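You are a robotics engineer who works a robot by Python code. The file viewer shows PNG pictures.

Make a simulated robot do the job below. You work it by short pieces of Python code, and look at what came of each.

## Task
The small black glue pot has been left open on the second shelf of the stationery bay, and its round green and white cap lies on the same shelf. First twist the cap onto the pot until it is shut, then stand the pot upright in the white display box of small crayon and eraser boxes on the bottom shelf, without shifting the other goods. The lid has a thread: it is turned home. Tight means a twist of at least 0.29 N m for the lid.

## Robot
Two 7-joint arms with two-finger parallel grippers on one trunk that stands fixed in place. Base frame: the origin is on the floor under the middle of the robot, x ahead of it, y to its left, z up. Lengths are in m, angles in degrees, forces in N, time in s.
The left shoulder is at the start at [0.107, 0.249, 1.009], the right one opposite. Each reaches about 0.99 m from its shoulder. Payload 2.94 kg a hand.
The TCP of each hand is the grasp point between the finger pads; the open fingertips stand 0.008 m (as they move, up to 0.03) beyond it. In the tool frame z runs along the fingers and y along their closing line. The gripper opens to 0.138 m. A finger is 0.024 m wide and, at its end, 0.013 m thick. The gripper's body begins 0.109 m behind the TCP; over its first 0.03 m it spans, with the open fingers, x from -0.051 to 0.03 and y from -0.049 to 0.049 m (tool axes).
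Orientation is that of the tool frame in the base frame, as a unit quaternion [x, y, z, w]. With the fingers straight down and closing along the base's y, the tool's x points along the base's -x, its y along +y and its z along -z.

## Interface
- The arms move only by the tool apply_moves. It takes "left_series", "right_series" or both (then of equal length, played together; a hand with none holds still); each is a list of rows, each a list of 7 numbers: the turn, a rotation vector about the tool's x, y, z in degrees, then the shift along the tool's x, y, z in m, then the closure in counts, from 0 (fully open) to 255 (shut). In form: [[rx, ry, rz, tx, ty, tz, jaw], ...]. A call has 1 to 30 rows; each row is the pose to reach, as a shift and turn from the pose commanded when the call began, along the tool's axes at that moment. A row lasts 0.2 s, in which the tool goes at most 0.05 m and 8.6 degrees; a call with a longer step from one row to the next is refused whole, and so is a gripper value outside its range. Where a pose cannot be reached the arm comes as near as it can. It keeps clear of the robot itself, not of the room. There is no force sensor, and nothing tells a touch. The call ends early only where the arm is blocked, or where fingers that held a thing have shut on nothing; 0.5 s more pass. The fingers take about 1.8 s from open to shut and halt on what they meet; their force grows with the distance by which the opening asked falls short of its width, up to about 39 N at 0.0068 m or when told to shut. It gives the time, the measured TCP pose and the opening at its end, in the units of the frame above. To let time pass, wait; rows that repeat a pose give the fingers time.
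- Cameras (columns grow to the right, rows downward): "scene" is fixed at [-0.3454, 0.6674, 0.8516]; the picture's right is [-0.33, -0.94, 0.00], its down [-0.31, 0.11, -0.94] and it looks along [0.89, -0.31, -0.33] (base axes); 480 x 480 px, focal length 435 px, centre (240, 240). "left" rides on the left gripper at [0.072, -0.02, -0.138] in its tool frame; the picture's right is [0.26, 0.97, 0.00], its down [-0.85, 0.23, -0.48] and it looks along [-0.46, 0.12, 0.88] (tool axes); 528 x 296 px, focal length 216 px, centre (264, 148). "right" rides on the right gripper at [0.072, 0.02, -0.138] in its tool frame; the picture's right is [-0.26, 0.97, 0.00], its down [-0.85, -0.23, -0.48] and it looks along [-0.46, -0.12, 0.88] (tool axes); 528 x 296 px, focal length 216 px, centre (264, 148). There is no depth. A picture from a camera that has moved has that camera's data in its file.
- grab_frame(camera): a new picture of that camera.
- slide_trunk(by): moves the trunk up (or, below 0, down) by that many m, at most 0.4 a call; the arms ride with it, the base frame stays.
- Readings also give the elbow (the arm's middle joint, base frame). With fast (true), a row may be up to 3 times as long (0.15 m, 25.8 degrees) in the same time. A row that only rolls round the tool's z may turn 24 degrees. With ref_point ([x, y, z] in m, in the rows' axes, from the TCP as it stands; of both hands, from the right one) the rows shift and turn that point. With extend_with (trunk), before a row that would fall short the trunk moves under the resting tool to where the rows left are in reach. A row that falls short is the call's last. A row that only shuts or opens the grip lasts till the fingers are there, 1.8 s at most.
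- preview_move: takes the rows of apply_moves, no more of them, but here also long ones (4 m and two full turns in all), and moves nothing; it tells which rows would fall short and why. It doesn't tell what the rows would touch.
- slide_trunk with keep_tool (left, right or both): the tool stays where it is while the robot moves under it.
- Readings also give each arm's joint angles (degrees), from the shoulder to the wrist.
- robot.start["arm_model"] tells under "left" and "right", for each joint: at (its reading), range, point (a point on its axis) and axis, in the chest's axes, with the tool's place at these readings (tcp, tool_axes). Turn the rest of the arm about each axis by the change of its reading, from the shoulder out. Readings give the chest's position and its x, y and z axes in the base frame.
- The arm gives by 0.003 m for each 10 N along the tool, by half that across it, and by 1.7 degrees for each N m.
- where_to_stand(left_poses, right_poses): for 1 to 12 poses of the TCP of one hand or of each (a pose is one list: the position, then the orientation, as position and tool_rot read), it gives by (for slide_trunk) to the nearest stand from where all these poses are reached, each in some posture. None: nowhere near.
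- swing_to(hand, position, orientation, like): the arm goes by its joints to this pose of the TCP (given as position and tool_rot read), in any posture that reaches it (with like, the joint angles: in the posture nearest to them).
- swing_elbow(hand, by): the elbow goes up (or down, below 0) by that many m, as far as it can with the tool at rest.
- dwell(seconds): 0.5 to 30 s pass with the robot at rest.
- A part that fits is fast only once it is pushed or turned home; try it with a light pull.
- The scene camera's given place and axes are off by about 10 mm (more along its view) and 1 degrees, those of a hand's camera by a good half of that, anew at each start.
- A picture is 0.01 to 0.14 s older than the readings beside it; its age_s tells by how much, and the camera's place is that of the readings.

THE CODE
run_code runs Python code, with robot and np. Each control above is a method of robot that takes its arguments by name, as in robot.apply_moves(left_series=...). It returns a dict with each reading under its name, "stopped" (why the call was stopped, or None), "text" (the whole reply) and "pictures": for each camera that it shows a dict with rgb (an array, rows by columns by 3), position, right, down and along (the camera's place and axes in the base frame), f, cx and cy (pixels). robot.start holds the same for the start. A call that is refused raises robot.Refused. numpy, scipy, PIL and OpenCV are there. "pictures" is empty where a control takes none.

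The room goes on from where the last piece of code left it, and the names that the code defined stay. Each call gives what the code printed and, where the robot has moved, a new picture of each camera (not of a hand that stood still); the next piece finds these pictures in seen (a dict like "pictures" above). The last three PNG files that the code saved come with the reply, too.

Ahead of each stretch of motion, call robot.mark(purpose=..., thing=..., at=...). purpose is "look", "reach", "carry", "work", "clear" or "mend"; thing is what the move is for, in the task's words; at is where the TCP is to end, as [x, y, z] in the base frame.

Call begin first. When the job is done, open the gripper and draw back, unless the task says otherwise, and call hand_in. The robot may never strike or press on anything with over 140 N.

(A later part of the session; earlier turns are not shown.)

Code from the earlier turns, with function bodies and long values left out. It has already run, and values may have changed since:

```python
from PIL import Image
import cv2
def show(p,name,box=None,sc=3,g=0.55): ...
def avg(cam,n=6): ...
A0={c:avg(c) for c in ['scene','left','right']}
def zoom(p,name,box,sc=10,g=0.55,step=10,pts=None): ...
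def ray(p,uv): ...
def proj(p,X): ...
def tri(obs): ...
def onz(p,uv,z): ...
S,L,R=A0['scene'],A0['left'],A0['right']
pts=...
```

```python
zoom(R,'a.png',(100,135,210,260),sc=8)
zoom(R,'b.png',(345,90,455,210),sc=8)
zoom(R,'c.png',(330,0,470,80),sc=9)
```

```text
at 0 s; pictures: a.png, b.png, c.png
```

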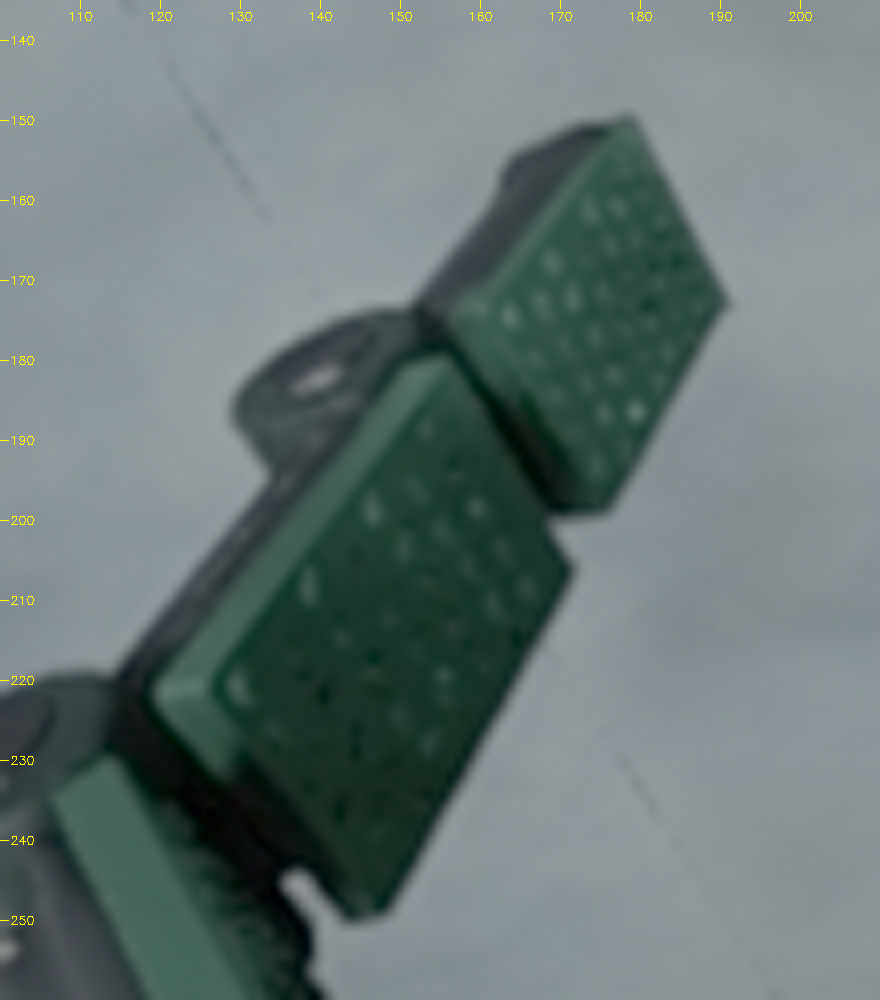

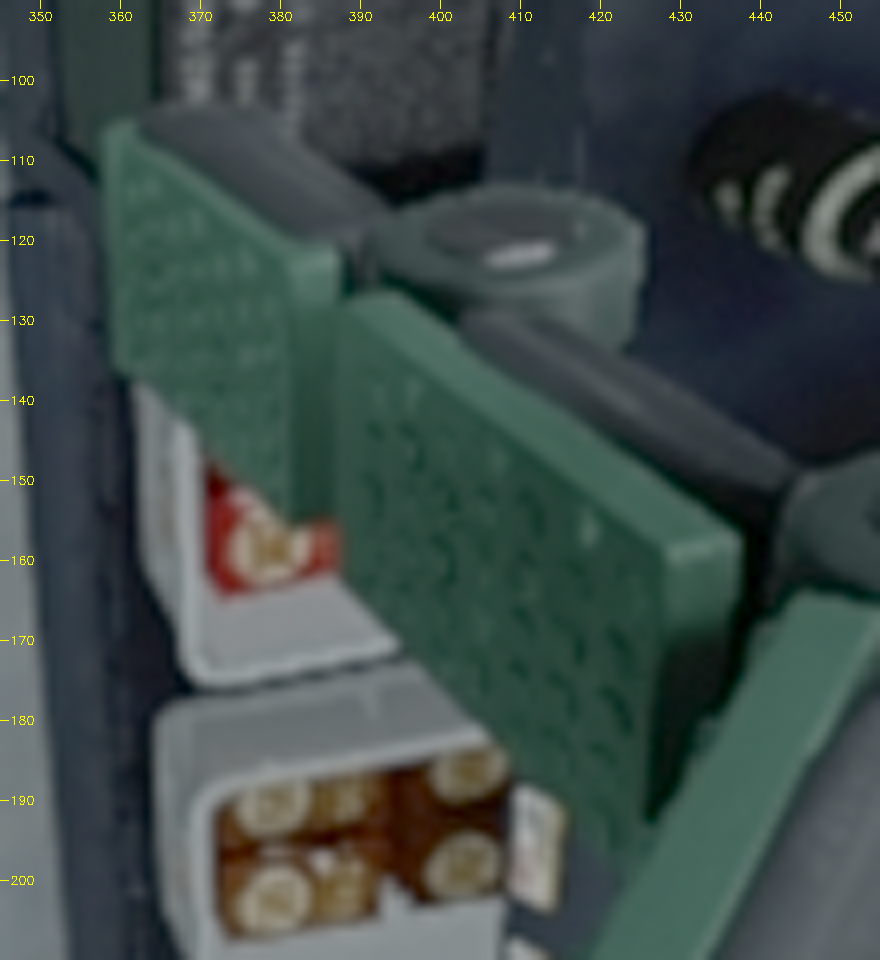

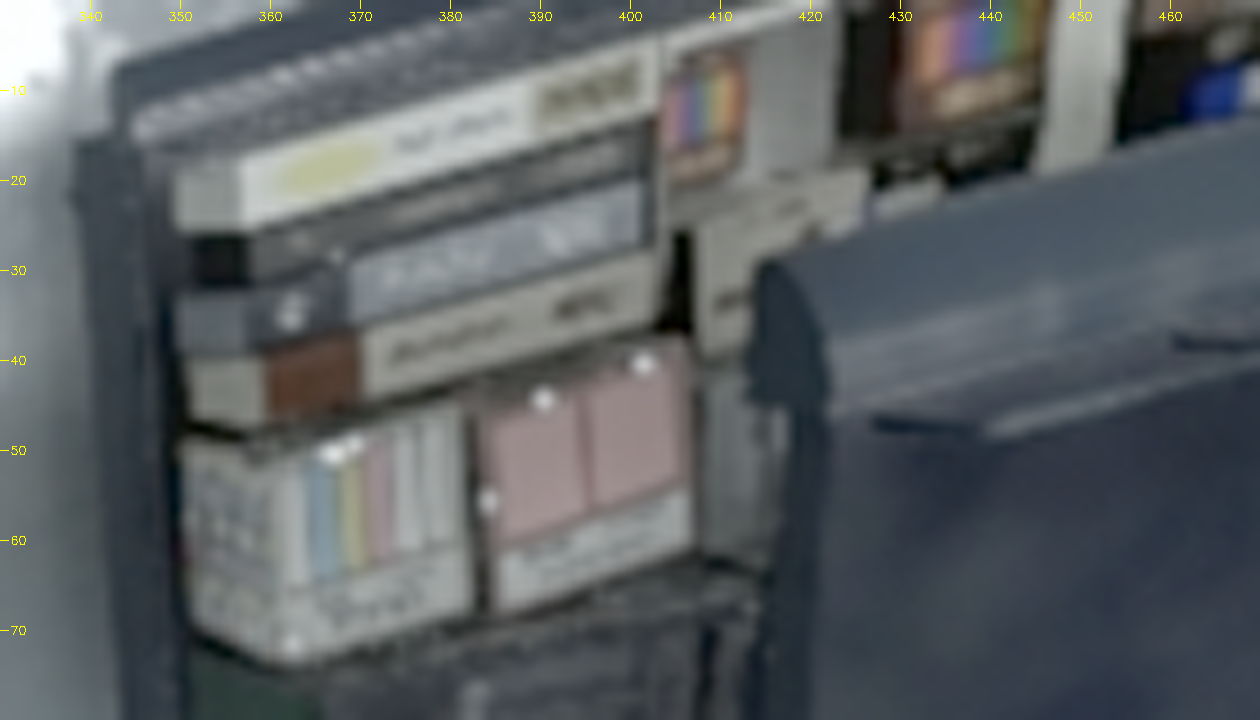

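```python
from scipy.spatial.transform import Rotation as Rot
from scipy.optimize import least_squares
def pose(r,h): return np.array(r[h+'_position']),Rot.from_quat(r[h+'_tool_rot']).as_matrix()
for c in A0: A0[c]['cam']=c
def corr(p,d):
    Rm=np.stack([p['right'],p['down'],p['along']],1)
    q=dict(p); q['position']=p['position']+Rm@d[:3]
    R2=Rm@Rot.from_rotvec(d[3:6]).as_matrix()
    q['right'],q['down'],q['along']=R2.T
    return q
padobs={'left':{-1:[(157.3,101),(156,134),(127.3,118),(128.3,157.5),(118.7,124.5),(120.7,163.7),(60,160.5),(70,209.3)],
 1:[(355,151.3),(340.8,178.5),(377,180.5),(357.5,210),(382.5,187.3),(362.7,216.3),(421.5,236.5),(392.5,270.5)]},
'right':{-1:[(179.3,149),(191.5,173),(159.5,173.5),(175.7,199.7),(155,179),(172,206),(125.5,221.3),(148,250)],
 1:[(357.7,105),(359,135.5),(382,122),(380.3,156),(389.5,127.5),(387.3,161.5),(428.7,159),(423,200)]}}
r0=robot.start
def padpts(g,s,gap):
    z1,z2,z3,z4,w1,w2,y1,y2=g
    o=[]
    for z,w,y in [(z1,w1,y1),(z2,w1,y1),(z3,w2,y2),(z4,w2,y2)]:
        o+= [[w,s*(gap/2+y),z],[-w,s*(gap/2+y),z]]
    return np.array(o)
g0=np.array([0.008,-0.03,-0.035,-0.075,0.012,0.012,0,0])
known=[]  # (pic, uv, X)
for h,s_,x,uv in [('right',1,0.012,(342.7,53.3)),('right',-1,-0.012,(392,56.2)),('right',-1,0.012,(400,55.7)),('left',1,0.012,(143.7,79)),('left',-1,-0.012,(220,79)),('left',-1,0.012,(223,79))]:
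    p,Rm=pose(r0,h); known.append((S,uv,p+Rm@[x,s_*0.069,0.008]))
pts.update({'gelpen_fl':[(S,(157.5,408.5)),(L,(281.3,68)),(R,(403.3,3.5))],
'gelpen_fr':[(S,(224.8,392.3)),(L,(239.3,55.5)),(R,(356.5,18))],
'yellow':[(S,(210,391.5)),(L,(247.5,61.8)),(R,(366.5,18.8))],
'brown':[(S,(205,374)),(L,(240.5,81.7)),(R,(364.7,41.8))],
'cray1':[(S,(141,412.5)),(L,(286.7,77.7)),(R,(408.3,12))],
'box_fl':[(S,(72.5,432.5)),(L,(325.7,81.7))],
'box_fr':[(S,(153,414.3)),(L,(283,68.5))],
'botcorner':[(S,(237,440.5)),(L,(240.5,39.5)),(R,(342.5,7.5))],
})
cams=['scene','left','right']
samez=[['post0b','post1b','post2b','post3b','back'],['box_fl','box_fr'],['gelpen_fl','gelpen_fr']]
def BA(verbose=True):
    global D,G,X
    names=list(pts)
    x0=np.concatenate([np.zeros(18),g0]+[tri(pts[k])[0] for k in names])
    def res(x):
        D={c:x[6*i:6*i+6] for i,c in enumerate(cams)}; g=x[18:26]; X=dict(zip(names,x[26:].reshape(-1,3)))
        o=[D['scene']/np.array([.007,.007,.012,.012,.012,.012]),D['left']/np.array([.004,.004,.006,.007,.007,.007]),D['right']/np.array([.004,.004,.006,.007,.007,.007])]
        o.append((g-g0)/np.array([.0007,.05,.05,.05,.001,.002,.0005,.003]))
        for h in ['left','right']:
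            p,Rm=pose(r0,h); c=corr(A0[h],D[h])
            for s_ in(-1,1):
                o.append((proj(c,p+padpts(g,s_,0.138)@Rm.T)-padobs[h][s_]).ravel()/0.7)
        for p,uv,Y in known: o.append((proj(corr(p,D[p['cam']]),Y)[0]-uv)/0.7)
        for k in names:
            for p,uv in pts[k]: o.append((proj(corr(p,D[p['cam']]),X[k])[0]-uv)/0.6)
        for grp in samez:
            z=np.array([X[k][2] for k in grp]); o.append((z-z.mean())/0.002)
        return np.concatenate(o)
    sol=least_squares(res,x0,loss='soft_l1',x_scale=0.01)
    x=sol.x
    D={c:x[6*i:6*i+6] for i,c in enumerate(cams)}; G=x[18:26]; X=dict(zip(names,x[26:].reshape(-1,3)))
    if verbose:
        print('rms',np.sqrt(np.mean(sol.fun**2)))
        for c in cams: print(c,D[c][:3],np.degrees(D[c][3:]))
        print(G)
        for k in names: print(k,X[k],[np.round(proj(corr(p,D[p['cam']]),X[k])[0]-uv,1).tolist() for p,uv in pts[k]])
    return sol
sol=BA()
print(np.round(sol.fun[26:26+64+12],1))
C=lambda p:corr(p,D[p['cam']])
def ony(p,uv,y):
    o,d=ray(p,uv);return o+d*(y-o[1])/d[1]
ye=X['post0b'][1]-0.008
for uv in [(222,35),(207,37),(182,70),(208,16),(224.3,240),(221.5,223.5)]: print(uv,ony(C(S),uv,ye))
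```

```text
rms 0.6516886408015458
scene [-0.0052  0.0039  0.0128] [0.5315 0.728  0.2087]
left [0.0025 0.001  0.0112] [ 0.2741  0.5561 -0.4638]
right [-0.0014  0.0025 -0.0043] [ 0.2327 -0.0726 -0.5283]
[ 0.0076 -0.0263 -0.0322 -0.0657  0.012   0.0114  0.0003  0.0012]
ring [0.6879 0.4485 0.6305] [[0.6, 0.2], [0.2, -0.2], [0.3, 0.4]]
top [0.6871 0.4484 0.6447] [[0.7, 0.4], [0.1, 0.3], [0.2, -0.0]]
potbase [0.6876 0.4483 0.5822] [[-0.2, -0.3], [0.1, 0.2], [-0.4, -0.3]]
cap [0.6063 0.6087 0.592 ] [[-0.2, -0.1], [-0.2, -0.1]]
post0b [0.5413 0.41   0.5784] [[-0.1, 0.5], [-0.7, 0.4], [0.2, -0.3]]
post0t [0.5422 0.4106 0.612 ] [[0.3, -0.1], [0.3, -0.1], [-0.0, 0.1]]
post1b [0.541  0.4731 0.5781] [[0.2, 0.3], [-0.1, 0.2], [0.2, -0.0]]
post2b [0.5406 0.536  0.5785] [[0.1, 0.1], [0.0, 0.2], [-0.1, -0.1]]
post3b [0.5404 0.5993 0.5782] [[0.1, 0.1], [0.1, 0.1]]
back [0.8303 0.4044 0.5768] [[0.0, -0.4], [0.1, -0.1]]
gelpen_fl [0.4681 0.5693 0.1886] [[-0.0, -0.1], [0.4, -0.2], [-0.2, 0.2]]
gelpen_fr [0.47   0.4139 0.1883] [[-0.2, -0.0], [-0.3, -0.1], [-0.0, -0.1]]
yellow [0.4814 0.4463 0.1908] [[-0.3, -0.0], [-0.3, -0.2], [-0.1, -0.0]]
brown [0.5543 0.4381 0.1873] [[-0.4, -0.1], [-0.1, -0.4], [-0.2, 0.1]]
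cray1 [0.4996 0.6022 0.1621] [[0.1, 0.0], [0.2, 0.1], [-0.0, -0.0]]
box_fl [0.4723 0.7458 0.1743] [[0.2, 0.1], [0.2, 0.2]]
box_fr [0.4707 0.5789 0.1737] [[0.3, -0.0], [0.7, 0.2]]
botcorner [0.4252 0.3999 0.0845] [[-0.2, -0.1], [0.1, 0.0], [-0.5, -0.1]]
[-0.2 -1.1 -0.9 -0.8  0.7  1.3 -0.1  1.9  0.3 -0.9 -0.8 -0.4  0.9  0.3 -0.6  0.6 -0.2  0.6 -0.4 -0.8 -0.3 -0.8  0.1 -0.5  0.3  0.2  0.6  0.1  0.
  1.  -0.2 -1.4 -1.1 -1.1 -0.8 -0.6  1.1 -0.7  1.   1.   0.5  0.7 -0.5  0.1 -0.6 -1.1  0.3  0.2  0.7  0.   1.2 -1.1 -1.7  1.1  1.   2.3 -2.7 -0.3
 -0.   0.2 -0.5 -0.1  0.8  0.1  0.8  0.3  0.1  0.1 -0.8 -0.5 -1.1 -1.5 -1.2  0.4  0.4 -0.1]
(222, 35) [0.4956 0.402  0.9443]
(207, 37) [0.5944 0.402  0.9514]
(182, 70) [0.8299 0.402  0.8997]
(208, 16) [0.5841 0.402  0.988 ]
(224.3, 240) [0.4959 0.402  0.5504]
(221.5, 223.5) [0.514  0.402  0.5817]
at 0 s; pictures: none, as the robot has not moved
```

```python
def circ(c,r,n=40,Rm=np.eye(3)):
    t=np.linspace(0,2*np.pi,n,endpoint=False)
    return np.array(c)+np.stack([r*np.cos(t),r*np.sin(t),0*t],1)@Rm.T
pot=np.array([0.6875,0.4484]);cap=np.array([0.6063,0.6087])
M=np.vstack([circ([*pot,0.578],0.019),circ([*pot,0.6305],0.019),circ([*pot,0.645],0.015),circ([*cap,0.592],0.0195),circ([*cap,0.576],0.0195)])
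def multi(items,name):
    ims=[]
    for p,box,sc,Mx in items:
        zoom(p,'t.png',box,sc=sc,pts=None if Mx is None else proj(C(p),Mx)); ims.append(np.array(Image.open('t.png')))
    H=max(i.shape[0] for i in ims)
    import os; os.remove('t.png')
    Image.fromarray(np.hstack([np.pad(i,((0,H-i.shape[0]),(0,4),(0,0))) for i in ims])).save(name)
multi([(S,(165,172,197,214),14,M),(L,(196,158,232,200),14,M),(R,(426,95,474,135),14,M)],'a.png')
multi([(S,(100,205,135,235),16,M),(L,(278,146,310,176),16,M),(R,(508,38,528,70),16,M)],'b.png')
for uv in [(293,74.5),(304.5,77.5),(301,89.5),(289.5,86.5)]: print(onz(C(L),uv,0.115),onz(C(L),uv,0.16))
def Rdown(yaw): # yaw 0: tool x = -base x
    return Rot.from_euler('z',yaw,degrees=True).as_matrix()@np.diag([-1.,1,-1])
def Rside(az,pitch,up=1):
    a,p=np.radians([az,pitch]); z=np.array([np.cos(a)*np.cos(p),np.sin(a)*np.cos(p),-np.sin(p)])
    x=up*np.array([np.cos(a)*np.sin(p),np.sin(a)*np.sin(p),np.cos(p)])
    return np.stack([x,np.cross(z,x),z],1)
def PQ(p,Rm): return [float(v) for v in list(p)+list(Rot.from_matrix(Rm).as_quat())]
print(robot.where_to_stand(left_poses=[PQ([*cap,0.61],Rdown(0))])['text'])
print(robot.where_to_stand(left_poses=[PQ([0.5,0.645,0.2],Rdown(0))])['text'])
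print(robot.where_to_stand(left_poses=[PQ([0.5,0.645,0.2],Rdown(90))])['text'])
for az in (45,60,90):
  for pit in (0,20):
    print(az,pit,robot.where_to_stand(right_poses=[PQ([*pot,0.6],Rside(az,pit))])['text'])
```

```text
[0.4878 0.6287 0.115 ] [0.4824 0.6208 0.16  ]
[0.4862 0.6765 0.115 ] [0.4808 0.6662 0.16  ]
[0.5343 0.6796 0.115 ] [0.5265 0.6692 0.16  ]
[0.5357 0.6306 0.115 ] [0.5278 0.6227 0.16  ]
by: -0.1
by: -0.1
by: -0.1
45 0 by: -0.1
45 20 by: -0.1
60 0 by: -0.1
60 20 by: -0.1
90 0 by: None
90 20 by: None
at 0 s; pictures: scene, a.png, b.png
```

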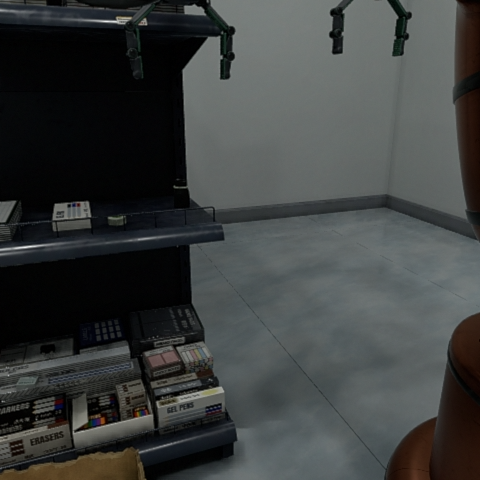

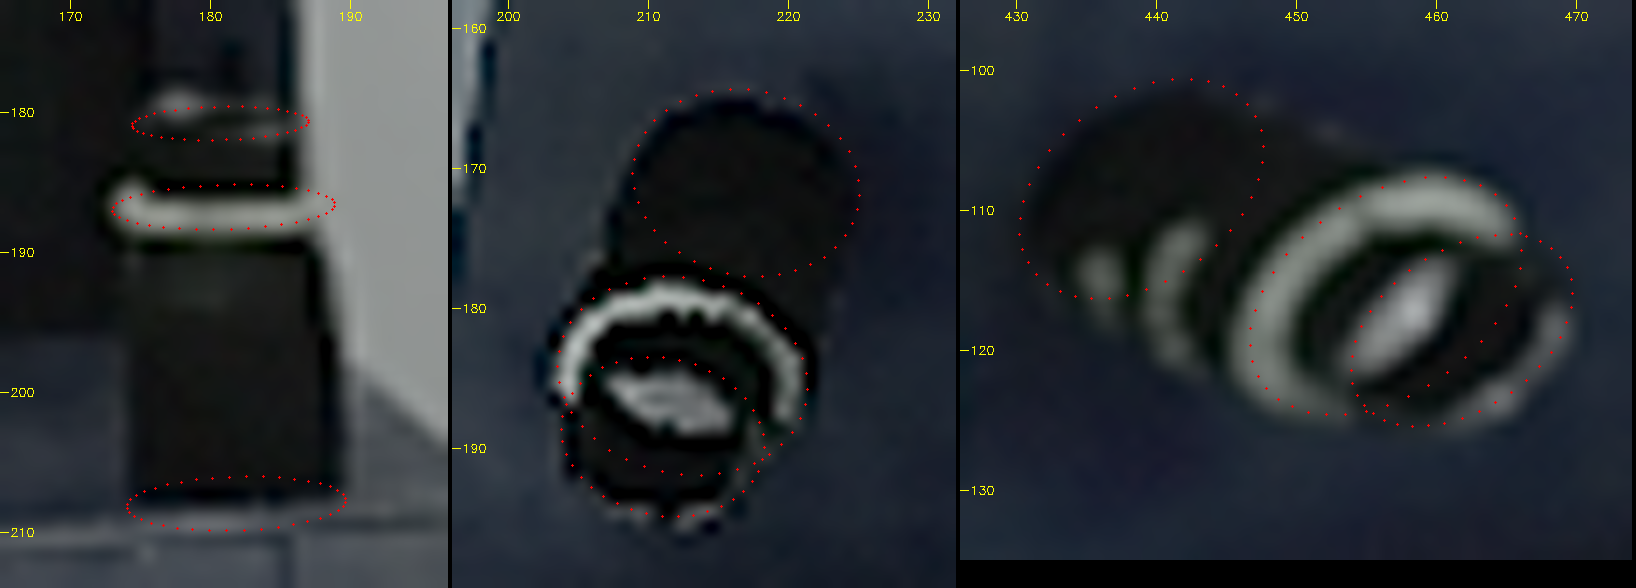

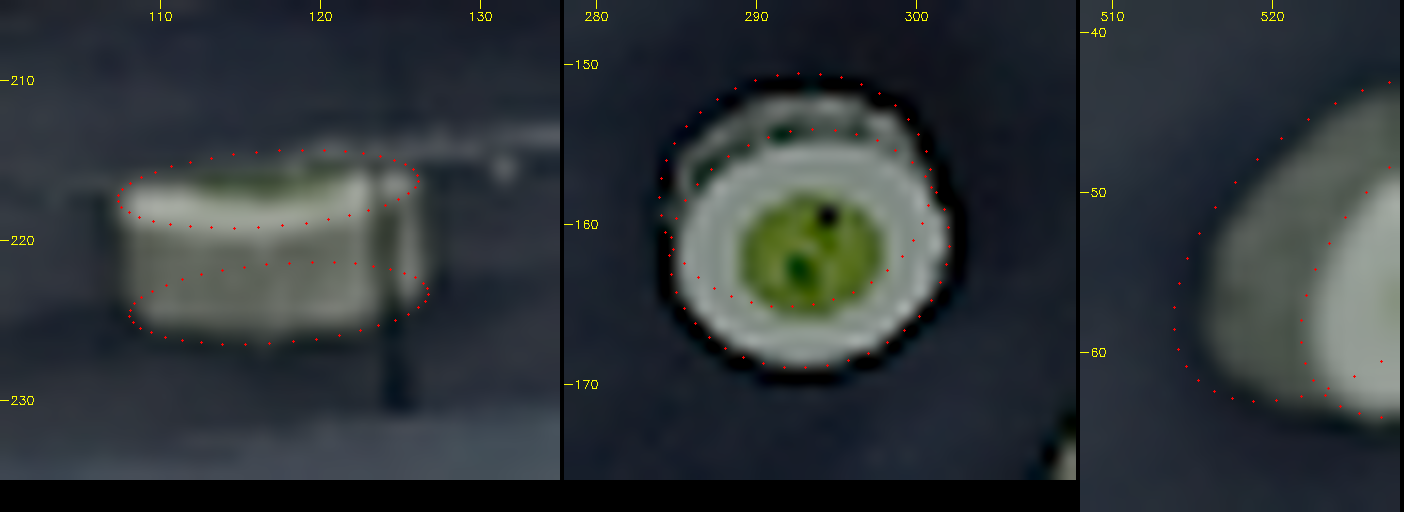

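```python
from scipy.spatial.transform import Slerp, RotationSpline
from scipy.interpolate import PchipInterpolator
AM=robot.start['arm_model']
def fk(h,q,chest):
    m=AM[h]; Rm=np.eye(3); t=np.zeros(3); P=[]
    for i in range(7):
        p=np.array(m['point'][i]); a=np.array(m['axis'][i]); a=a/np.linalg.norm(a)
        P.append(Rm@p+t)
        Ri=Rot.from_rotvec(a*np.radians(q[i]-m['at'][i])).as_matrix()
        t=Rm@(p-Ri@p)+t; Rm=Rm@Ri
    cp,cR=chest
    return cp+cR@(Rm@m['tcp']+t), cR@Rm@np.array(m['tool_axes']).T, np.array(P)@cR.T+cp
def chest(r): return np.array(r['chest position']),np.array(r['chest axes']).T
def ik(h,p,Rm,q0,ch):
    lo,hi=np.array(AM[h]['range']).T
    q0=np.clip(q0,lo+.01,hi-.01)
    def f(q):
        a,b,_=fk(h,q,ch); return np.r_[(a-p)*1000,Rot.from_matrix(b@Rm.T).as_rotvec()*300,(q-q0)*0.02]
    s=least_squares(f,q0,bounds=(lo,hi)); return s.x,np.linalg.norm(s.fun[:6])
print(fk('left',r0['left_joint angles'],chest(r0)))
last=r0
cmd={h:[*pose(r0,h),0.] for h in('left','right')}
def path(h,wps,n=None,v=0.03,w=6.5,start=None):
    """smooth path through waypoints (p,R,jaw) -> function of s, and rows needed"""
    W=[start or cmd[h]]+[list(x) for x in wps]
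    P=np.array([x[0] for x in W],float); Rs=Rot.from_matrix([x[1] for x in W]); J=np.array([x[2] for x in W],float)
    c=[max(np.linalg.norm(P[i+1]-P[i])/v,np.degrees((Rs[i].inv()*Rs[i+1]).magnitude())/w,abs(J[i+1]-J[i])/28,1e-3) for i in range(len(W)-1)]
    T=np.r_[0,np.cumsum(c)]; tot=T[-1]; T=T/tot
    fp=PchipInterpolator(T,P); fr=Slerp(T,Rs)
    return (lambda s:(fp(s),fr(s).as_matrix(),float(np.interp(s,T,J)))),tot
def ease(n,a=0.2):
    t=np.arange(1,n+1)/n; k=1/(1-a)
    return np.clip(np.where(t<a,k*t*t/(2*a),np.where(t>1-a,1-k*(1-t)**2/(2*a),k*(t-a/2))),0,1)
def torows(h,poses):
    p0,R0,_=cmd[h]
    return [[*map(float,np.degrees(Rot.from_matrix(R0.T@Rm).as_rotvec())),*map(float,R0.T@(p-p0)),float(round(j))] for p,Rm,j in poses]
def plan(left=None,right=None,n=None,v=0.03,w=6.5):
    F={h:path(h,x,v=v,w=w) for h,x in(('left',left),('right',right)) if x}
    n=n or int(min(30,max(2,np.ceil(max(f[1] for f in F.values())*1.25))))
    return {h:[f[0](s) for s in ease(n)] for h,f in F.items()}
def prev(pl):
    r=robot.preview_move(**{h+'_series':torows(h,x) for h,x in pl.items()}); print(r['text']); return r
def run(pl,**kw):
    global last
    r=robot.apply_moves(**{h+'_series':torows(h,x) for h,x in pl.items()},**kw); last=r
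    print(r['text'])
    for h,x in pl.items():
        cmd[h]=list(x[-1])
        p,Rm=pose(r,h)
        print(h,'err mm',(p-cmd[h][0])*1000,'deg',np.degrees(Rot.from_matrix(Rm@cmd[h][1].T).as_rotvec()))
    if r['stopped']: print('STOPPED',r['stopped'])
    return r
def sim(pl,ch=None,q=None,every=3):
    out={}
    for h,x in pl.items():
        qq=np.array(last[h+'_joint angles'] if q is None else q[h]); c=ch or chest(last)
        for i,(p,Rm,j) in enumerate(x):
            qq,e=ik(h,p,Rm,qq,c)
            if i%every==0 or i==len(x)-1:
                P=fk(h,qq,c)[2]; print(h,i,np.round(p,3),np.round(qq),'e%.1f'%e,'elb',np.round(P[3],3),'wr',np.round(P[5],3))
        out[h]=qq
    return out
def Rtilt(t,yaw=0): return Rot.from_euler('y',-t,degrees=True).as_matrix()@Rdown(yaw)
RR=Rside(60,8)
pl=plan(left=[([0.45,0.58,0.81],Rtilt(25),140)],right=[(np.array([*pot,0.70])-0.13*RR[:,2],RR,100)])
print(len(pl['left'])); sim(pl); prev(pl)
for uv in [(317,158),(294,207),(319,163),(295.5,212.5)]: print(onz(C(L),uv,0.578),onz(C(L),uv,0.60))
```

```text
(array([0.446 , 0.4902, 0.8746]), array([[-0.9999,  0.0006, -0.0009],
       [ 0.0006,  1.    , -0.0004],
       [ 0.0009, -0.0004, -0.9999]]), array([[0.1032, 0.1757, 1.0084],
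       [0.1065, 0.2496, 1.0079],
       [0.1106, 0.3611, 0.9954],
       [0.1487, 0.622 , 0.9804],
       [0.2426, 0.5812, 1.0328],
       [0.4462, 0.4903, 1.1316],
       [0.4462, 0.4903, 1.0766]]))
27
left 0 [0.447 0.49  0.875] [   9.   84.   32.  128.  102. -115.   41.] e0.0 elb [0.149 0.622 0.98 ] wr [0.446 0.49  1.132]
left 3 [0.447 0.495 0.871] [   8.   82.   33.  129.  100. -115.   40.] e0.0 elb [0.143 0.621 0.968] wr [0.439 0.495 1.128]
left 6 [0.447 0.507 0.862] [   5.   78.   36.  130.   95. -115.   37.] e0.0 elb [0.131 0.619 0.945] wr [0.425 0.507 1.118]
left 9 [0.448 0.52  0.853] [   2.   74.   39.  131.   91. -114.   34.] e0.0 elb [0.117 0.615 0.923] wr [0.41  0.52  1.108]
left 12 [0.448 0.532 0.844] [   0.   71.   41.  132.   86. -112.   30.] e0.0 elb [0.103 0.61  0.902] wr [0.395 0.532 1.096]
left 15 [0.449 0.545 0.835] [  -2.   67.   43.  132.   82. -110.   26.] e0.0 elb [0.088 0.603 0.883] wr [0.38  0.545 1.083]
left 18 [0.449 0.558 0.826] [  -4.   64.   45.  132.   78. -108.   23.] e0.0 elb [0.074 0.595 0.864] wr [0.366 0.558 1.069]
left 21 [0.45  0.57  0.817] [  -5.   60.   46.  132.   75. -105.   19.] e0.0 elb [0.06  0.586 0.847] wr [0.352 0.57  1.055]
left 24 [0.45  0.578 0.811] [  -6.   58.   47.  132.   73. -103.   16.] e0.0 elb [0.052 0.579 0.836] wr [0.343 0.578 1.045]
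left 26 [0.45 0.58 0.81] [  -6.   58.   47.  132.   73. -103.   15.] e0.0 elb [0.05  0.578 0.834] wr [0.341 0.58  1.043]
right 0 [0.504 0.079 0.927] [ 100.   26.  -46.  111.   99. -115.  108.] e0.0 elb [ 0.505 -0.248  1.034] wr [0.505 0.078 1.184]
right 3 [0.512 0.095 0.914] [  97.   26.  -46.  110.   97. -110.  111.] e0.0 elb [ 0.505 -0.253  1.013] wr [0.525 0.069 1.169]
right 6 [0.527 0.129 0.886] [  90.   25.  -44.  108.   92. -100.  118.] e0.0 elb [ 0.5   -0.264  0.967] wr [0.557 0.051 1.129]
right 9 [0.544 0.165 0.857] [ 82.  24. -43. 109.  85. -89. 126.] e0.0 elb [ 0.486 -0.274  0.911] wr [0.576 0.033 1.075]
right 12 [0.561 0.201 0.828] [ 72.  21. -42. 109.  75. -77. 135.] e0.0 elb [ 0.461 -0.275  0.849] wr [0.579 0.022 1.011]
right 15 [0.577 0.237 0.799] [ 62.  16. -43. 108.  62. -66. 144.] e0.0 elb [ 0.421 -0.263  0.785] wr [0.569 0.024 0.941]
right 18 [0.594 0.273 0.77 ] [ 52.   8. -43. 104.  46. -54. 153.] e0.0 elb [ 0.364 -0.229  0.725] wr [0.548 0.041 0.87 ]
right 21 [0.61  0.309 0.741] [ 41.  -4. -41.  97.  30. -42. 159.] e0.0 elb [ 0.29  -0.169  0.685] wr [0.519 0.077 0.802]
right 24 [0.621 0.332 0.722] [ 35. -14. -39.  89.  21. -33. 161.] e0.0 elb [ 0.239 -0.117  0.679] wr [0.5   0.11  0.761]
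right 26 [0.623 0.337 0.718] [ 33. -16. -38.  87.  19. -31. 162.] e0.0 elb [ 0.23  -0.106  0.68 ] wr [0.496 0.117 0.754]
every row is in reach
[0.5901 0.6623 0.578 ] [0.5792 0.6526 0.6   ]
[0.7448 0.6615 0.578 ] [0.7259 0.6519 0.6   ]
[0.6014 0.672  0.578 ] [0.5899 0.6618 0.6   ]
[0.762  0.6719 0.578 ] [0.7423 0.6617 0.6   ]
at 0 s; pictures: scene
```

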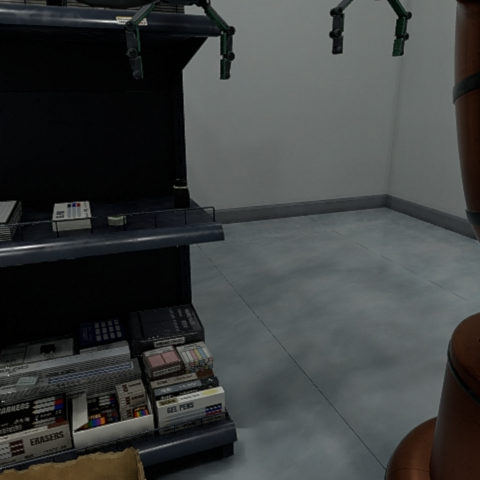

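```python
for x in (0.9,1.05,1.1,1.15,1.2,1.25):
    print('fwd',x,robot.where_to_stand(left_poses=[PQ([x,0.3,0.85],Rside(0,0,-1))])['text'])
for z in (0.4,0.3,0.25,0.15,0.1,0.05):
    print('box',z,robot.where_to_stand(left_poses=[PQ([0.5,0.645,z],Rdown(0))])['text'])
for az in (65,70,75,80,85):
    print('az',az,robot.where_to_stand(right_poses=[PQ([*pot,0.6],Rside(az,8))])['text'],robot.where_to_stand(right_poses=[PQ([*pot,0.6],Rside(az,8,-1))])['text'])
```

```text
fwd 0.9 by: 0.0
fwd 1.05 by: -0.1
fwd 1.1 by: -0.1
fwd 1.15 by: None
fwd 1.2 by: None
fwd 1.25 by: None
box 0.4 by: -0.1
box 0.3 by: -0.1
box 0.25 by: -0.1
box 0.15 by: None
box 0.1 by: None
box 0.05 by: None
az 65 by: -0.1 by: -0.1
az 70 by: -0.1 by: -0.1
az 75 by: -0.1 by: -0.1
az 80 by: None by: None
az 85 by: None by: None
at 0 s; pictures: scene
```

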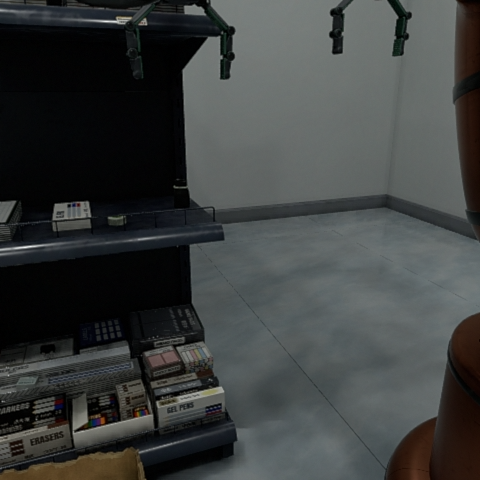

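```python
ch0=chest(r0); ch1=(ch0[0]+[0.02,0,-0.17],ch0[1])
RR=Rside(58,10)
pl=plan(left=[([0.45,0.58,0.86],Rtilt(25),140)],right=[(np.array([*pot,0.79])-0.14*RR[:,2],RR,100)],v=0.035,w=6.8)
q=sim(pl,every=6); prev(pl)
sv={h:list(v) for h,v in cmd.items()}
for h in pl: cmd[h]=[pl[h][-1][0]-[0,0,0.17],pl[h][-1][1],pl[h][-1][2]]
p2=plan(left=[([0.59,0.609,0.66],Rtilt(25),140),([*cap,0.61],Rtilt(0),140)],right=[([*pot,0.602],RR,100)])
q=sim(p2,ch1,q)
for h in pl: cmd[h]=list(p2[h][-1])
p3=plan(left=[([0.59,0.609,0.66],Rtilt(25),140),([0.45,0.45,0.68],Rtilt(10),140),([0.43,0.30,0.67],Rdown(110),140)],right=[([0.65,0.34,0.63],RR,100),([0.43,0.30,0.58],Rside(70,10),100)])
q=sim(p3,ch1,q,every=5)
cmd=sv
```

```text
left 0 [0.447 0.49  0.875] [   9.   84.   32.  128.  102. -115.   41.] e0.0 elb [0.149 0.622 0.981] wr [0.446 0.49  1.132]
left 6 [0.447 0.508 0.872] [   5.   79.   38.  129.   96. -115.   37.] e0.0 elb [0.132 0.62  0.951] wr [0.423 0.508 1.128]
left 12 [0.448 0.535 0.868] [   2.   72.   44.  131.   89. -114.   31.] e0.0 elb [0.11  0.613 0.912] wr [0.393 0.535 1.119]
left 18 [0.449 0.561 0.863] [  -1.   66.   48.  131.   82. -111.   24.] e0.0 elb [0.088 0.602 0.878] wr [0.363 0.561 1.105]
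left 24 [0.45 0.58 0.86] [  -3.   62.   51.  131.   79. -108.   18.] e0.0 elb [0.074 0.591 0.855] wr [0.342 0.58  1.093]
left 25 [0.45 0.58 0.86] [  -3.   62.   51.  131.   78. -108.   18.] e0.0 elb [0.073 0.591 0.855] wr [0.341 0.58  1.093]
right 0 [0.504 0.079 0.928] [ 100.   26.  -46.  111.   99. -115.  108.] e0.0 elb [ 0.505 -0.248  1.034] wr [0.505 0.077 1.185]
right 6 [0.527 0.131 0.904] [  91.   25.  -43.  108.   93. -101.  121.] e0.0 elb [ 0.501 -0.263  0.976] wr [0.555 0.049 1.146]
right 12 [0.559 0.204 0.871] [ 75.  21. -40. 111.  75. -78. 142.] e0.0 elb [ 0.47  -0.272  0.868] wr [0.569 0.021 1.051]
right 18 [0.591 0.278 0.838] [ 56.   7. -42. 110.  39. -59. 167.] e0.0 elb [ 0.382 -0.214  0.743] wr [0.527 0.048 0.935]
right 24 [0.614 0.33  0.815] [ 37. -19. -37.  97.   9. -46. 172.] e0.0 elb [ 0.241 -0.085  0.694] wr [0.481 0.115 0.86 ]
right 25 [0.614 0.331 0.814] [ 36. -20. -37.  97.   8. -46. 172.] e0.0 elb [ 0.238 -0.082  0.694] wr [0.48  0.117 0.859]
right hand would fall short: row 24, 25, 26 (row 24: the arm would meet the robot's body; short by 0.005 m and 2.0 degrees; another posture of the arm reaches the last pose; with extend_with the robot looks for a place from which the rows are in reach)
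left 0 [0.459 0.582 0.689] [  -4.   61.   53.  132.   79. -109.   17.] e0.0 elb [0.086 0.589 0.68 ] wr [0.351 0.582 0.922]
left 3 [0.554 0.603 0.676] [   6.   68.   36.  118.   73. -100.   16.] e0.0 elb [0.146 0.603 0.711] wr [0.446 0.603 0.909]
left 6 [0.597 0.609 0.65 ] [ 16.  73.  22. 108.  73. -99.  15.] e0.0 elb [0.192 0.605 0.736] wr [0.514 0.609 0.894]
left 9 [0.606 0.609 0.614] [  34.   74.    1.   94.   75. -109.   14.] e0.0 elb [0.261 0.593 0.754] wr [0.6   0.609 0.87 ]
left 10 [0.606 0.609 0.61 ] [  35.   74.   -1.   93.   75. -110.   13.] e0.0 elb [0.266 0.591 0.754] wr [0.606 0.609 0.867]
right 0 [0.616 0.334 0.643] [ 34. -21. -39.  99.   6. -46. 172.] e0.0 elb [ 0.241 -0.078  0.521] wr [0.482 0.12  0.688]
right 3 [0.639 0.37  0.63 ] [ 38. -23. -37.  89.   6. -40. 172.] e1.9 elb [ 0.26  -0.061  0.537] wr [0.506 0.154 0.674]
right 6 [0.663 0.41  0.616] [ 46. -23. -35.  77.  11. -33. 172.] e12.7 elb [ 0.295 -0.052  0.559] wr [0.539 0.185 0.656]
right 9 [0.686 0.445 0.603] [ 55. -23. -34.  64.  17. -25. 172.] e21.8 elb [ 0.328 -0.042  0.588] wr [0.569 0.214 0.642]
right 10 [0.688 0.448 0.602] [ 56. -23. -34.  63.  17. -24. 172.] e22.5 elb [ 0.331 -0.04   0.591] wr [0.572 0.216 0.641]
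left 0 [0.606 0.609 0.612] [  35.   74.    0.   93.   75. -110.   13.] e0.0 elb [0.264 0.592 0.754] wr [0.603 0.609 0.869]
left 5 [0.592 0.609 0.658] [  15.   68.   27.  111.   70. -100.   14.] e0.0 elb [0.186 0.599 0.711] wr [0.493 0.609 0.895]
left 10 [0.469 0.485 0.679] [   6.   69.   38.  138.   87. -115.   39.] e0.0 elb [0.146 0.605 0.717] wr [0.41  0.485 0.929]
left 15 [0.441 0.395 0.68 ] [-66. 101.  88. 144. 100. -80.  81.] e5.7 elb [0.127 0.606 0.961] wr [0.413 0.39  0.936]
left 20 [0.433 0.332 0.678] [-63. 112.  89. 144. 106. -83. 129.] e14.5 elb [0.195 0.591 0.974] wr [0.433 0.326 0.938]
left 25 [0.43  0.302 0.672] [-61. 117.  88. 144. 109. -81. 168.] e9.7 elb [0.222 0.581 0.98 ] wr [0.439 0.3   0.931]
left 29 [0.43 0.3  0.67] [ -8. 124.  33. 144. 118. -69. 172.] e12.9 elb [0.214 0.55  1.045] wr [0.446 0.303 0.929]
right 0 [0.687 0.447 0.602] [ 56. -23. -34.  63.  17. -25. 172.] e22.0 elb [ 0.33  -0.041  0.59 ] wr [0.571 0.215 0.641]
right 5 [0.679 0.398 0.617] [ 47. -23. -33.  76.  11. -33. 172.] e5.0 elb [ 0.299 -0.052  0.562] wr [0.548 0.18  0.66 ]
right 10 [0.651 0.341 0.63 ] [ 39. -19. -36.  92.  10. -42. 172.] e0.0 elb [ 0.27  -0.082  0.529] wr [0.517 0.126 0.675]
right 15 [0.606 0.32  0.627] [ 34. -15. -41. 102.  13. -46. 171.] e0.0 elb [ 0.251 -0.112  0.508] wr [0.486 0.098 0.671]
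right 20 [0.538 0.306 0.613] [ 26. -11. -47. 111.  13. -48. 170.] e0.0 elb [ 0.211 -0.141  0.487] wr [0.433 0.076 0.658]
right 25 [0.456 0.3   0.589] [ 16.  -7. -56. 118.  10. -46. 169.] e0.0 elb [ 0.155 -0.17   0.471] wr [0.365 0.064 0.634]
right 29 [0.43 0.3  0.58] [ 13.  -6. -59. 119.   9. -45. 169.] e0.0 elb [ 0.136 -0.179  0.469] wr [0.343 0.062 0.625]
at 0 s; pictures: scene
```

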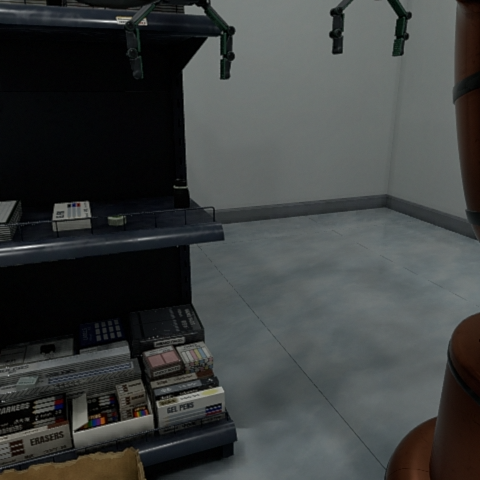

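```python
def enum(h,p,Rm,ch,n=40,seed=0):
    lo,hi=np.array(AM[h]['range']).T; rg=np.random.default_rng(seed); out=[]
    for i in range(n):
        q,e=ik(h,np.array(p),Rm,rg.uniform(lo,hi),ch)
        q,e=ik(h,np.array(p),Rm,q,ch)
        if e<0.5: out.append(q)
    out.sort(key=lambda q:(q[5]>0,q[1]))
    for q in out: print(np.round(q),'margin %.0f'%np.min(np.minimum(q-lo,hi-q)),np.round(fk(h,q,ch)[2][3],2))
    return out
_=enum('right',[*pot,0.602],Rside(58,10),ch1)
print()
_=enum('right',[0.52,0.26,0.55],Rside(58,10),ch1)
print()
_=enum('left',[0.52,0.26,0.62],Rdown(0),ch1,20)
```

```text
[  60.  -19.  -45.   59.   -3.  -20. -155.] margin 4 [ 0.35 -0.05  0.6 ]
[  61.  -18.  -48.   58.   -6.  -19. -148.] margin 5 [ 0.36 -0.06  0.6 ]
[  63.  -15.  -52.   58.   -9.  -19. -139.] margin 8 [ 0.37 -0.07  0.61]
[  63.  -15.  -53.   58.   -9.  -19. -139.] margin 8 [ 0.37 -0.07  0.61]
[ 124.  -14. -147.   54.  -26.  -37.   10.] margin 0 [0.43 0.01 0.88]
[ 124.  -14. -147.   54.  -26.  -37.   10.] margin 0 [0.43 0.01 0.88]
[  69.  -11.  -61.   56.  -18.  -17. -117.] margin 12 [ 0.4  -0.08  0.62]
[ 75.  -7. -70.  54. -28. -17. -95.] margin 16 [ 0.43 -0.09  0.65]
[ 80.  -5. -77.  53. -34. -17. -78.] margin 18 [ 0.45 -0.1   0.67]
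[  58.  -23.  -18.   51. -141.   21.  -40.] margin 0 [ 0.35 -0.04  0.6 ]
[  66.  -13.  -35.   53. -146.   17.  -11.] margin 10 [ 0.4  -0.08  0.62]
[  69.  -11.  -40.   54. -150.   17.    1.] margin 12 [ 0.41 -0.09  0.63]
[  69.  -10.  -41.   54. -151.   17.    2.] margin 13 [ 0.41 -0.09  0.64]
[  71.   -9.  -43.   54. -153.   17.    8.] margin 11 [ 0.42 -0.09  0.64]
[  77.   -5.  -53.   57. -163.   17.   32.] margin 1 [ 0.45 -0.1   0.67]
[  78.   -5.  -54.   57. -164.   17.   34.] margin 0 [ 0.45 -0.1   0.68]

[ -0. -23. -43. 114.  14. -47. 141.] margin 0 [ 0.07 -0.08  0.51]
[  2. -20. -44. 114.  13. -46. 145.] margin 3 [ 0.08 -0.1   0.5 ]
[  7. -14. -47. 114.   9. -42. 156.] margin 9 [ 0.1  -0.13  0.48]
[ 13.  -7. -51. 113.   3. -38. 172.] margin 0 [ 0.14 -0.17  0.47]
[ 13.  -7. -51. 113.   3. -38. 172.] margin 0 [ 0.14 -0.17  0.47]
[ 127.   -4. -147.  108.  -22.  -80.   -9.] margin 0 [ 0.46 -0.04  0.93]
[  30.    8.  -63.  110.  -16.  -34. -147.] margin 25 [ 0.25 -0.26  0.48]
[  30.    8.  -63.  110.  -17.  -34. -147.] margin 25 [ 0.25 -0.26  0.48]
[  41.   16.  -72.  108.  -28.  -35. -121.] margin 36 [ 0.32 -0.29  0.51]
[  47.   18.  -77.  107.  -32.  -37. -111.] margin 37 [ 0.35 -0.3   0.54]
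[  49.   19.  -78.  107.  -34.  -37. -107.] margin 37 [ 0.37 -0.3   0.55]
[   1.  -23.  -25.  104. -142.   46.  -65.] margin 0 [ 0.08 -0.09  0.5 ]
[   1.  -23.  -25.  104. -142.   46.  -65.] margin 0 [ 0.08 -0.09  0.5 ]
[   1.  -23.  -25.  104. -142.   46.  -65.] margin 0 [ 0.08 -0.09  0.5 ]
[   6.  -17.  -27.  105. -142.   43.  -56.] margin 6 [ 0.1  -0.12  0.48]
[  22.    1.  -38.  107. -153.   35.  -20.] margin 11 [ 0.2  -0.23  0.47]
[  31.    9.  -44.  109. -163.   33.    2.] margin 1 [ 0.27 -0.27  0.49]
[  32.   10.  -45.  110. -164.   34.    5.] margin 0 [ 0.27 -0.27  0.49]
[  32.   10.  -45.  110. -164.   34.    5.] margin 0 [ 0.27 -0.27  0.49]
[  32.   10.  -45.  110. -164.   34.    5.] margin 0 [ 0.27 -0.27  0.49]
[  32.   10.  -45.  110. -164.   34.    5.] margin 0 [ 0.27 -0.27  0.49]
[  32.   10.  -45.  110. -164.   34.    5.] margin 0 [ 0.27 -0.27  0.49]
[ 75.  24. -83. 117. 163.  51.  84.] margin 1 [ 0.48 -0.28  0.68]
[ 71.  24. -80. 117. 164.  49.  78.] margin 0 [ 0.47 -0.29  0.66]
[ 71.  24. -80. 117. 164.  49.  78.] margin 0 [ 0.47 -0.29  0.66]

[ 142.  -23.  139.  117. -100.  -74.  -59.] margin 0 [ 0.38 -0.04  0.97]
[ 142.  -23.  139.  117. -100.  -74.  -59.] margin 0 [ 0.38 -0.04  0.97]
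[ 147.  -18.  147.  117. -104.  -67.  -57.] margin 0 [ 0.37 -0.03  1.01]
[  51.   63.  -21.  138.   90. -115.   76.] margin 0 [0.35 0.54 0.73]
[  52.   63.  -21.  138.   90. -115.   76.] margin 0 [0.35 0.54 0.73]
[  52.   63.  -21.  138.   90. -115.   76.] margin 0 [0.35 0.54 0.73]
[-24. 147.  35. 132. 117. -48.  61.] margin 0 [0.31 0.45 1.1 ]
[145. -23. 139. 139.  84.  72. 100.] margin 0 [ 0.36 -0.05  0.98]
[145. -23. 139. 139.  84.  72. 100.] margin 0 [ 0.36 -0.05  0.98]
[152. -16. 147. 139.  81.  62. 102.] margin 0 [ 0.36 -0.02  1.03]
[  54.   62.  -21.  116.  -99.  115. -126.] margin 0 [0.36 0.53 0.74]
[  74.   80.  -52.  117.  -87.   92. -125.] margin 23 [0.35 0.56 0.86]
[ 119.   84. -110.  118.  -76.   69. -129.] margin 26 [0.34 0.54 0.99]
at 0 s; pictures: none, as the robot has not moved
```

```python
RR=Rside(55,10)
pR=np.array([*pot,0.785])-0.15*RR[:,2]
qg,e=ik('right',pR,RR,np.array([55,12,-78,95,-35,-35,-100.]),ch0); print(qg,e)
qs=np.array(r0['right_joint angles'])
def jpath(h,qa,qb,ch,pg,Rg,j0,j1,n=30,a=0.1):
    ss=np.linspace(0,1,200); F=[fk(h,qa+(qb-qa)*s,ch) for s in ss]
    Rs=Rot.from_matrix([f[1] for f in F]); P=np.array([f[0] for f in F])
    c=np.r_[0,np.cumsum(np.maximum(np.degrees((Rs[:-1].inv()*Rs[1:]).magnitude())/8.6,np.linalg.norm(np.diff(P,axis=0),axis=1)/0.05))]
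    print('min rows',c[-1])
    out=[]
    for t in ease(n,a):
        s=np.interp(t,c/c[-1],ss); p,Rm,_=fk(h,qa+(qb-qa)*s,ch)
        out.append((p,Rot.from_matrix(Rm).as_matrix(),j0+(j1-j0)*t))
    out[-1]=(np.array(pg),Rg,j1)
    return out
rp=jpath('right',qs,qg,ch0,pR,RR,0,100,a=0.08)
pl=plan(left=[([0.45,0.58,0.86],Rtilt(25),135)],n=30); pl['right']=rp
q=sim(pl,every=4); prev(pl)
rs=Rot.from_matrix([cmd['right'][1]]+[x[1] for x in rp]); print(np.degrees((rs[:-1].inv()*rs[1:]).magnitude()).max())
```

```text
[  69.5953   13.3947  -75.4635   96.0005  -17.5994  -40.2505 -103.3352] 0.004639601773455084
min rows 28.268461373741765
left 0 [0.447 0.49  0.875] [   9.   84.   32.  128.  102. -115.   41.] e0.0 elb [0.149 0.622 0.981] wr [0.446 0.49  1.132]
left 4 [0.447 0.497 0.874] [   7.   82.   34.  129.  100. -115.   40.] e0.0 elb [0.142 0.622 0.968] wr [0.437 0.497 1.131]
left 8 [0.448 0.512 0.872] [   5.   78.   38.  130.   95. -115.   36.] e0.0 elb [0.129 0.619 0.945] wr [0.419 0.512 1.127]
left 12 [0.448 0.527 0.869] [   2.   74.   42.  130.   91. -114.   33.] e0.0 elb [0.116 0.615 0.923] wr [0.401 0.527 1.122]
left 16 [0.449 0.542 0.866] [   1.   70.   45.  131.   87. -113.   29.] e0.0 elb [0.103 0.61  0.902] wr [0.384 0.542 1.115]
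left 20 [0.449 0.557 0.864] [  -1.   67.   48.  131.   83. -112.   25.] e0.0 elb [0.091 0.603 0.882] wr [0.367 0.557 1.107]
left 24 [0.45  0.572 0.861] [  -2.   63.   50.  131.   80. -110.   20.] e0.0 elb [0.079 0.596 0.864] wr [0.35  0.572 1.098]
left 28 [0.45 0.58 0.86] [  -3.   62.   51.  131.   79. -108.   18.] e0.0 elb [0.074 0.591 0.855] wr [0.342 0.58  1.093]
left 29 [0.45 0.58 0.86] [  -3.   62.   51.  131.   78. -108.   18.] e0.0 elb [0.073 0.591 0.855] wr [0.341 0.58  1.093]
right 0 [0.508 0.082 0.925] [ 100.   26.  -47.  111.   98. -114.  105.] e0.0 elb [ 0.505 -0.248  1.031] wr [0.506 0.078 1.182]
right 4 [0.572 0.139 0.882] [  95.   24.  -53.  108.   79. -100.   69.] e0.0 elb [ 0.504 -0.246  0.996] wr [0.531 0.086 1.13 ]
right 8 [0.63  0.184 0.853] [ 94.  25. -62. 106.  62. -84.  37.] e0.0 elb [ 0.503 -0.251  0.981] wr [0.541 0.093 1.076]
right 12 [0.668 0.216 0.838] [ 94.  26. -72. 105.  46. -69.  11.] e0.0 elb [ 0.502 -0.254  0.981] wr [0.539 0.098 1.026]
right 16 [0.683 0.245 0.832] [ 96.  26. -83. 103.  29. -57.  -8.] e0.0 elb [ 0.503 -0.251  0.988] wr [0.528 0.104 0.98 ]
right 20 [0.676 0.273 0.828] [ 99.  24. -93. 100.  10. -49. -22.] e0.0 elb [ 0.504 -0.239  0.997] wr [0.509 0.11  0.936]
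right 24 [0.647 0.301 0.822] [ 102.   22. -103.   97.  -10.  -47.  -34.] e0.0 elb [ 0.504 -0.217  1.01 ] wr [0.485 0.116 0.894]
right 28 [0.606 0.326 0.812] [ 107.   17. -112.   95.  -24.  -49.  -45.] e0.0 elb [ 0.501 -0.184  1.027] wr [0.459 0.12  0.858]
right 29 [0.603 0.327 0.811] [ 107.   17. -112.   95.  -25.  -49.  -46.] e0.0 elb [ 0.501 -0.182  1.029] wr [0.458 0.12  0.856]
right hand would fall short: row 24, 25, 26, 27, 28, 29, 30 (row 24: the arm is stretched; short by 0.006 m and 181.0 degrees; another posture of the arm reaches the last pose; with extend_with the robot looks for a place from which the rows are in reach)
8.80832082330782
at 0 s; pictures: scene
```

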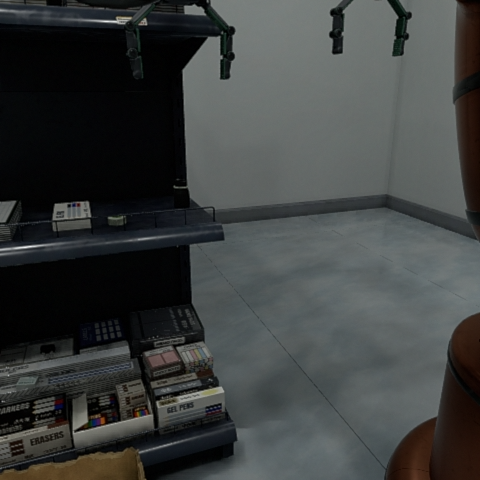

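```python
def torows(h,poses):
    p0,R0,_=cmd[h]; out=[]; pv=np.zeros(3)
    for p,Rm,j in poses:
        v=np.degrees(Rot.from_matrix(R0.T@Rm).as_rotvec()); a=np.linalg.norm(v)
        if a>1e-6:
            v=min([v*(a+k)/a for k in(0,-360,360)],key=lambda u:np.linalg.norm(u-pv))
        pv=v; out.append([*map(float,v),*map(float,R0.T@(np.array(p)-p0)),float(round(j))])
    return out
qm=qs+(qg-qs)*0.85; pm,Rm_,_=fk('right',qm,ch0); Rm_=Rot.from_matrix(Rm_).as_matrix(); print(pm)
pl=plan(left=[([0.45,0.58,0.86],Rtilt(25),135)],n=28); pl['right']=jpath('right',qs,qm,ch0,pm,Rm_,0,100,n=28,a=0.1)
r=prev(pl)
if 'every row' in r['text']:
    robot.mark(purpose='reach',thing='cap and glue pot',at=[0.45,0.58,0.69])
    r=run(pl)
```

```text
[0.6583 0.2924 0.8239]
min rows 23.124672775680928
every row is in reach
time_s: 6.0
left_position: [0.4497, 0.5809, 0.8592]
left_tool_rot: [0.0, 0.977, -0.001, 0.214]
left_finger_gap: 0.0645
left_joint angles: [-16.1, 68.5, 54.6, 130.8, 83.1, -96.1, 19.7]
left_elbow: [0.0328, 0.6055, 0.9121]
right_position: [0.659, 0.2945, 0.8234]
right_tool_rot: [0.812, 0.047, 0.418, -0.405]
right_finger_gap: 0.0844
right_joint angles: [105.2, 22.4, -104.3, 97.6, -4.7, -46.2, -24.2]
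right_elbow: [0.5066, -0.2188, 1.03]
left joints allow a turn about the tool's z of: [190.0, -150.0]
right joints allow a turn about the tool's z of: [200.0, -210.0]
trunk travel left (down, up): [-0.185, 0.549]
chest position: [0.0841, 0.0014, 1.0126]
chest axes: [[0.9722, -0.0001, -0.2339], [0.0, 1.0, -0.0006], [0.2339, 0.0006, 0.9722]]
left err mm [-0.3  0.9 -0.8] deg [-0.1119  0.2903 -0.0248]
right err mm [ 0.6998  2.1404 -0.5348] deg [ 0.0123 -0.0194  0.2119]
at 6 s; pictures: scene, right, left
```

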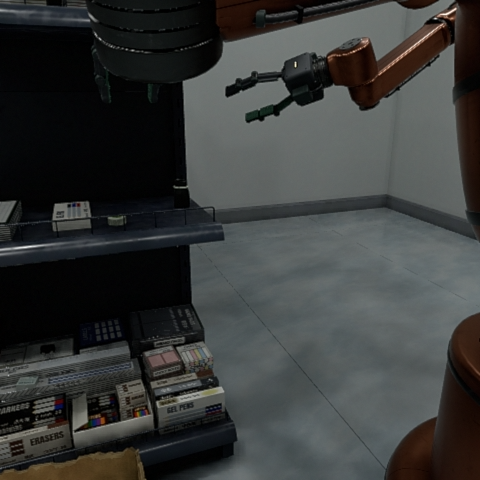

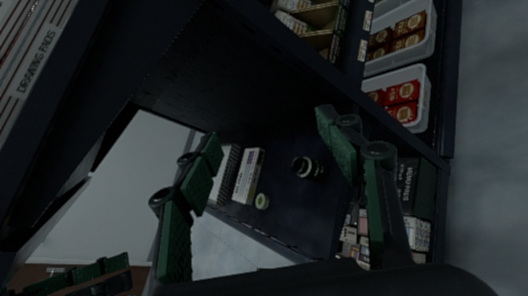

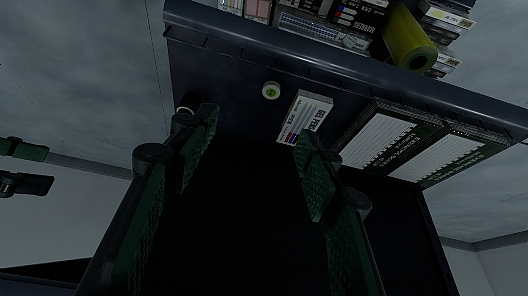

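```python
def snap(cs=('scene','left','right'),n=4):
    o={}
    for c in cs:
        o[c]=avg(c,n); o[c]['cam']=c
    o['r']=last
    return o
A1=snap()
last=robot.slide_trunk(by=-0.17); print(last['text'])
for h in cmd: cmd[h]=[*pose(last,h),cmd[h][2]]
A2=snap()
show(A2['scene'],'a.png',sc=2.5);show(A2['left'],'b.png',sc=3);show(A2['right'],'c.png',sc=3)
```

```text
time_s: 8.8
left_position: [0.4513, 0.5801, 0.689]
left_tool_rot: [0.0, 0.977, -0.001, 0.214]
left_finger_gap: 0.0645
left_joint angles: [-19.1, 59.1, 74.4, 138.1, 89.3, -97.2, 16.1]
left_elbow: [0.0382, 0.5822, 0.737]
right_position: [0.6594, 0.2928, 0.6558]
right_tool_rot: [0.812, 0.046, 0.418, -0.406]
right_finger_gap: 0.0844
right_joint angles: [96.8, 22.7, -84.7, 109.9, -3.7, -62.1, -53.3]
right_elbow: [0.5634, -0.2334, 0.7166]
trunk travel left (down, up): [-0.015, 0.719]
chest position: [0.1622, 0.0012, 0.8436]
chest axes: [[0.8913, -0.0002, -0.4533], [0.0, 1.0, -0.0005], [0.4533, 0.0005, 0.8913]]
at 9 s; pictures: scene, right, left, a.png, b.png, c.png
```

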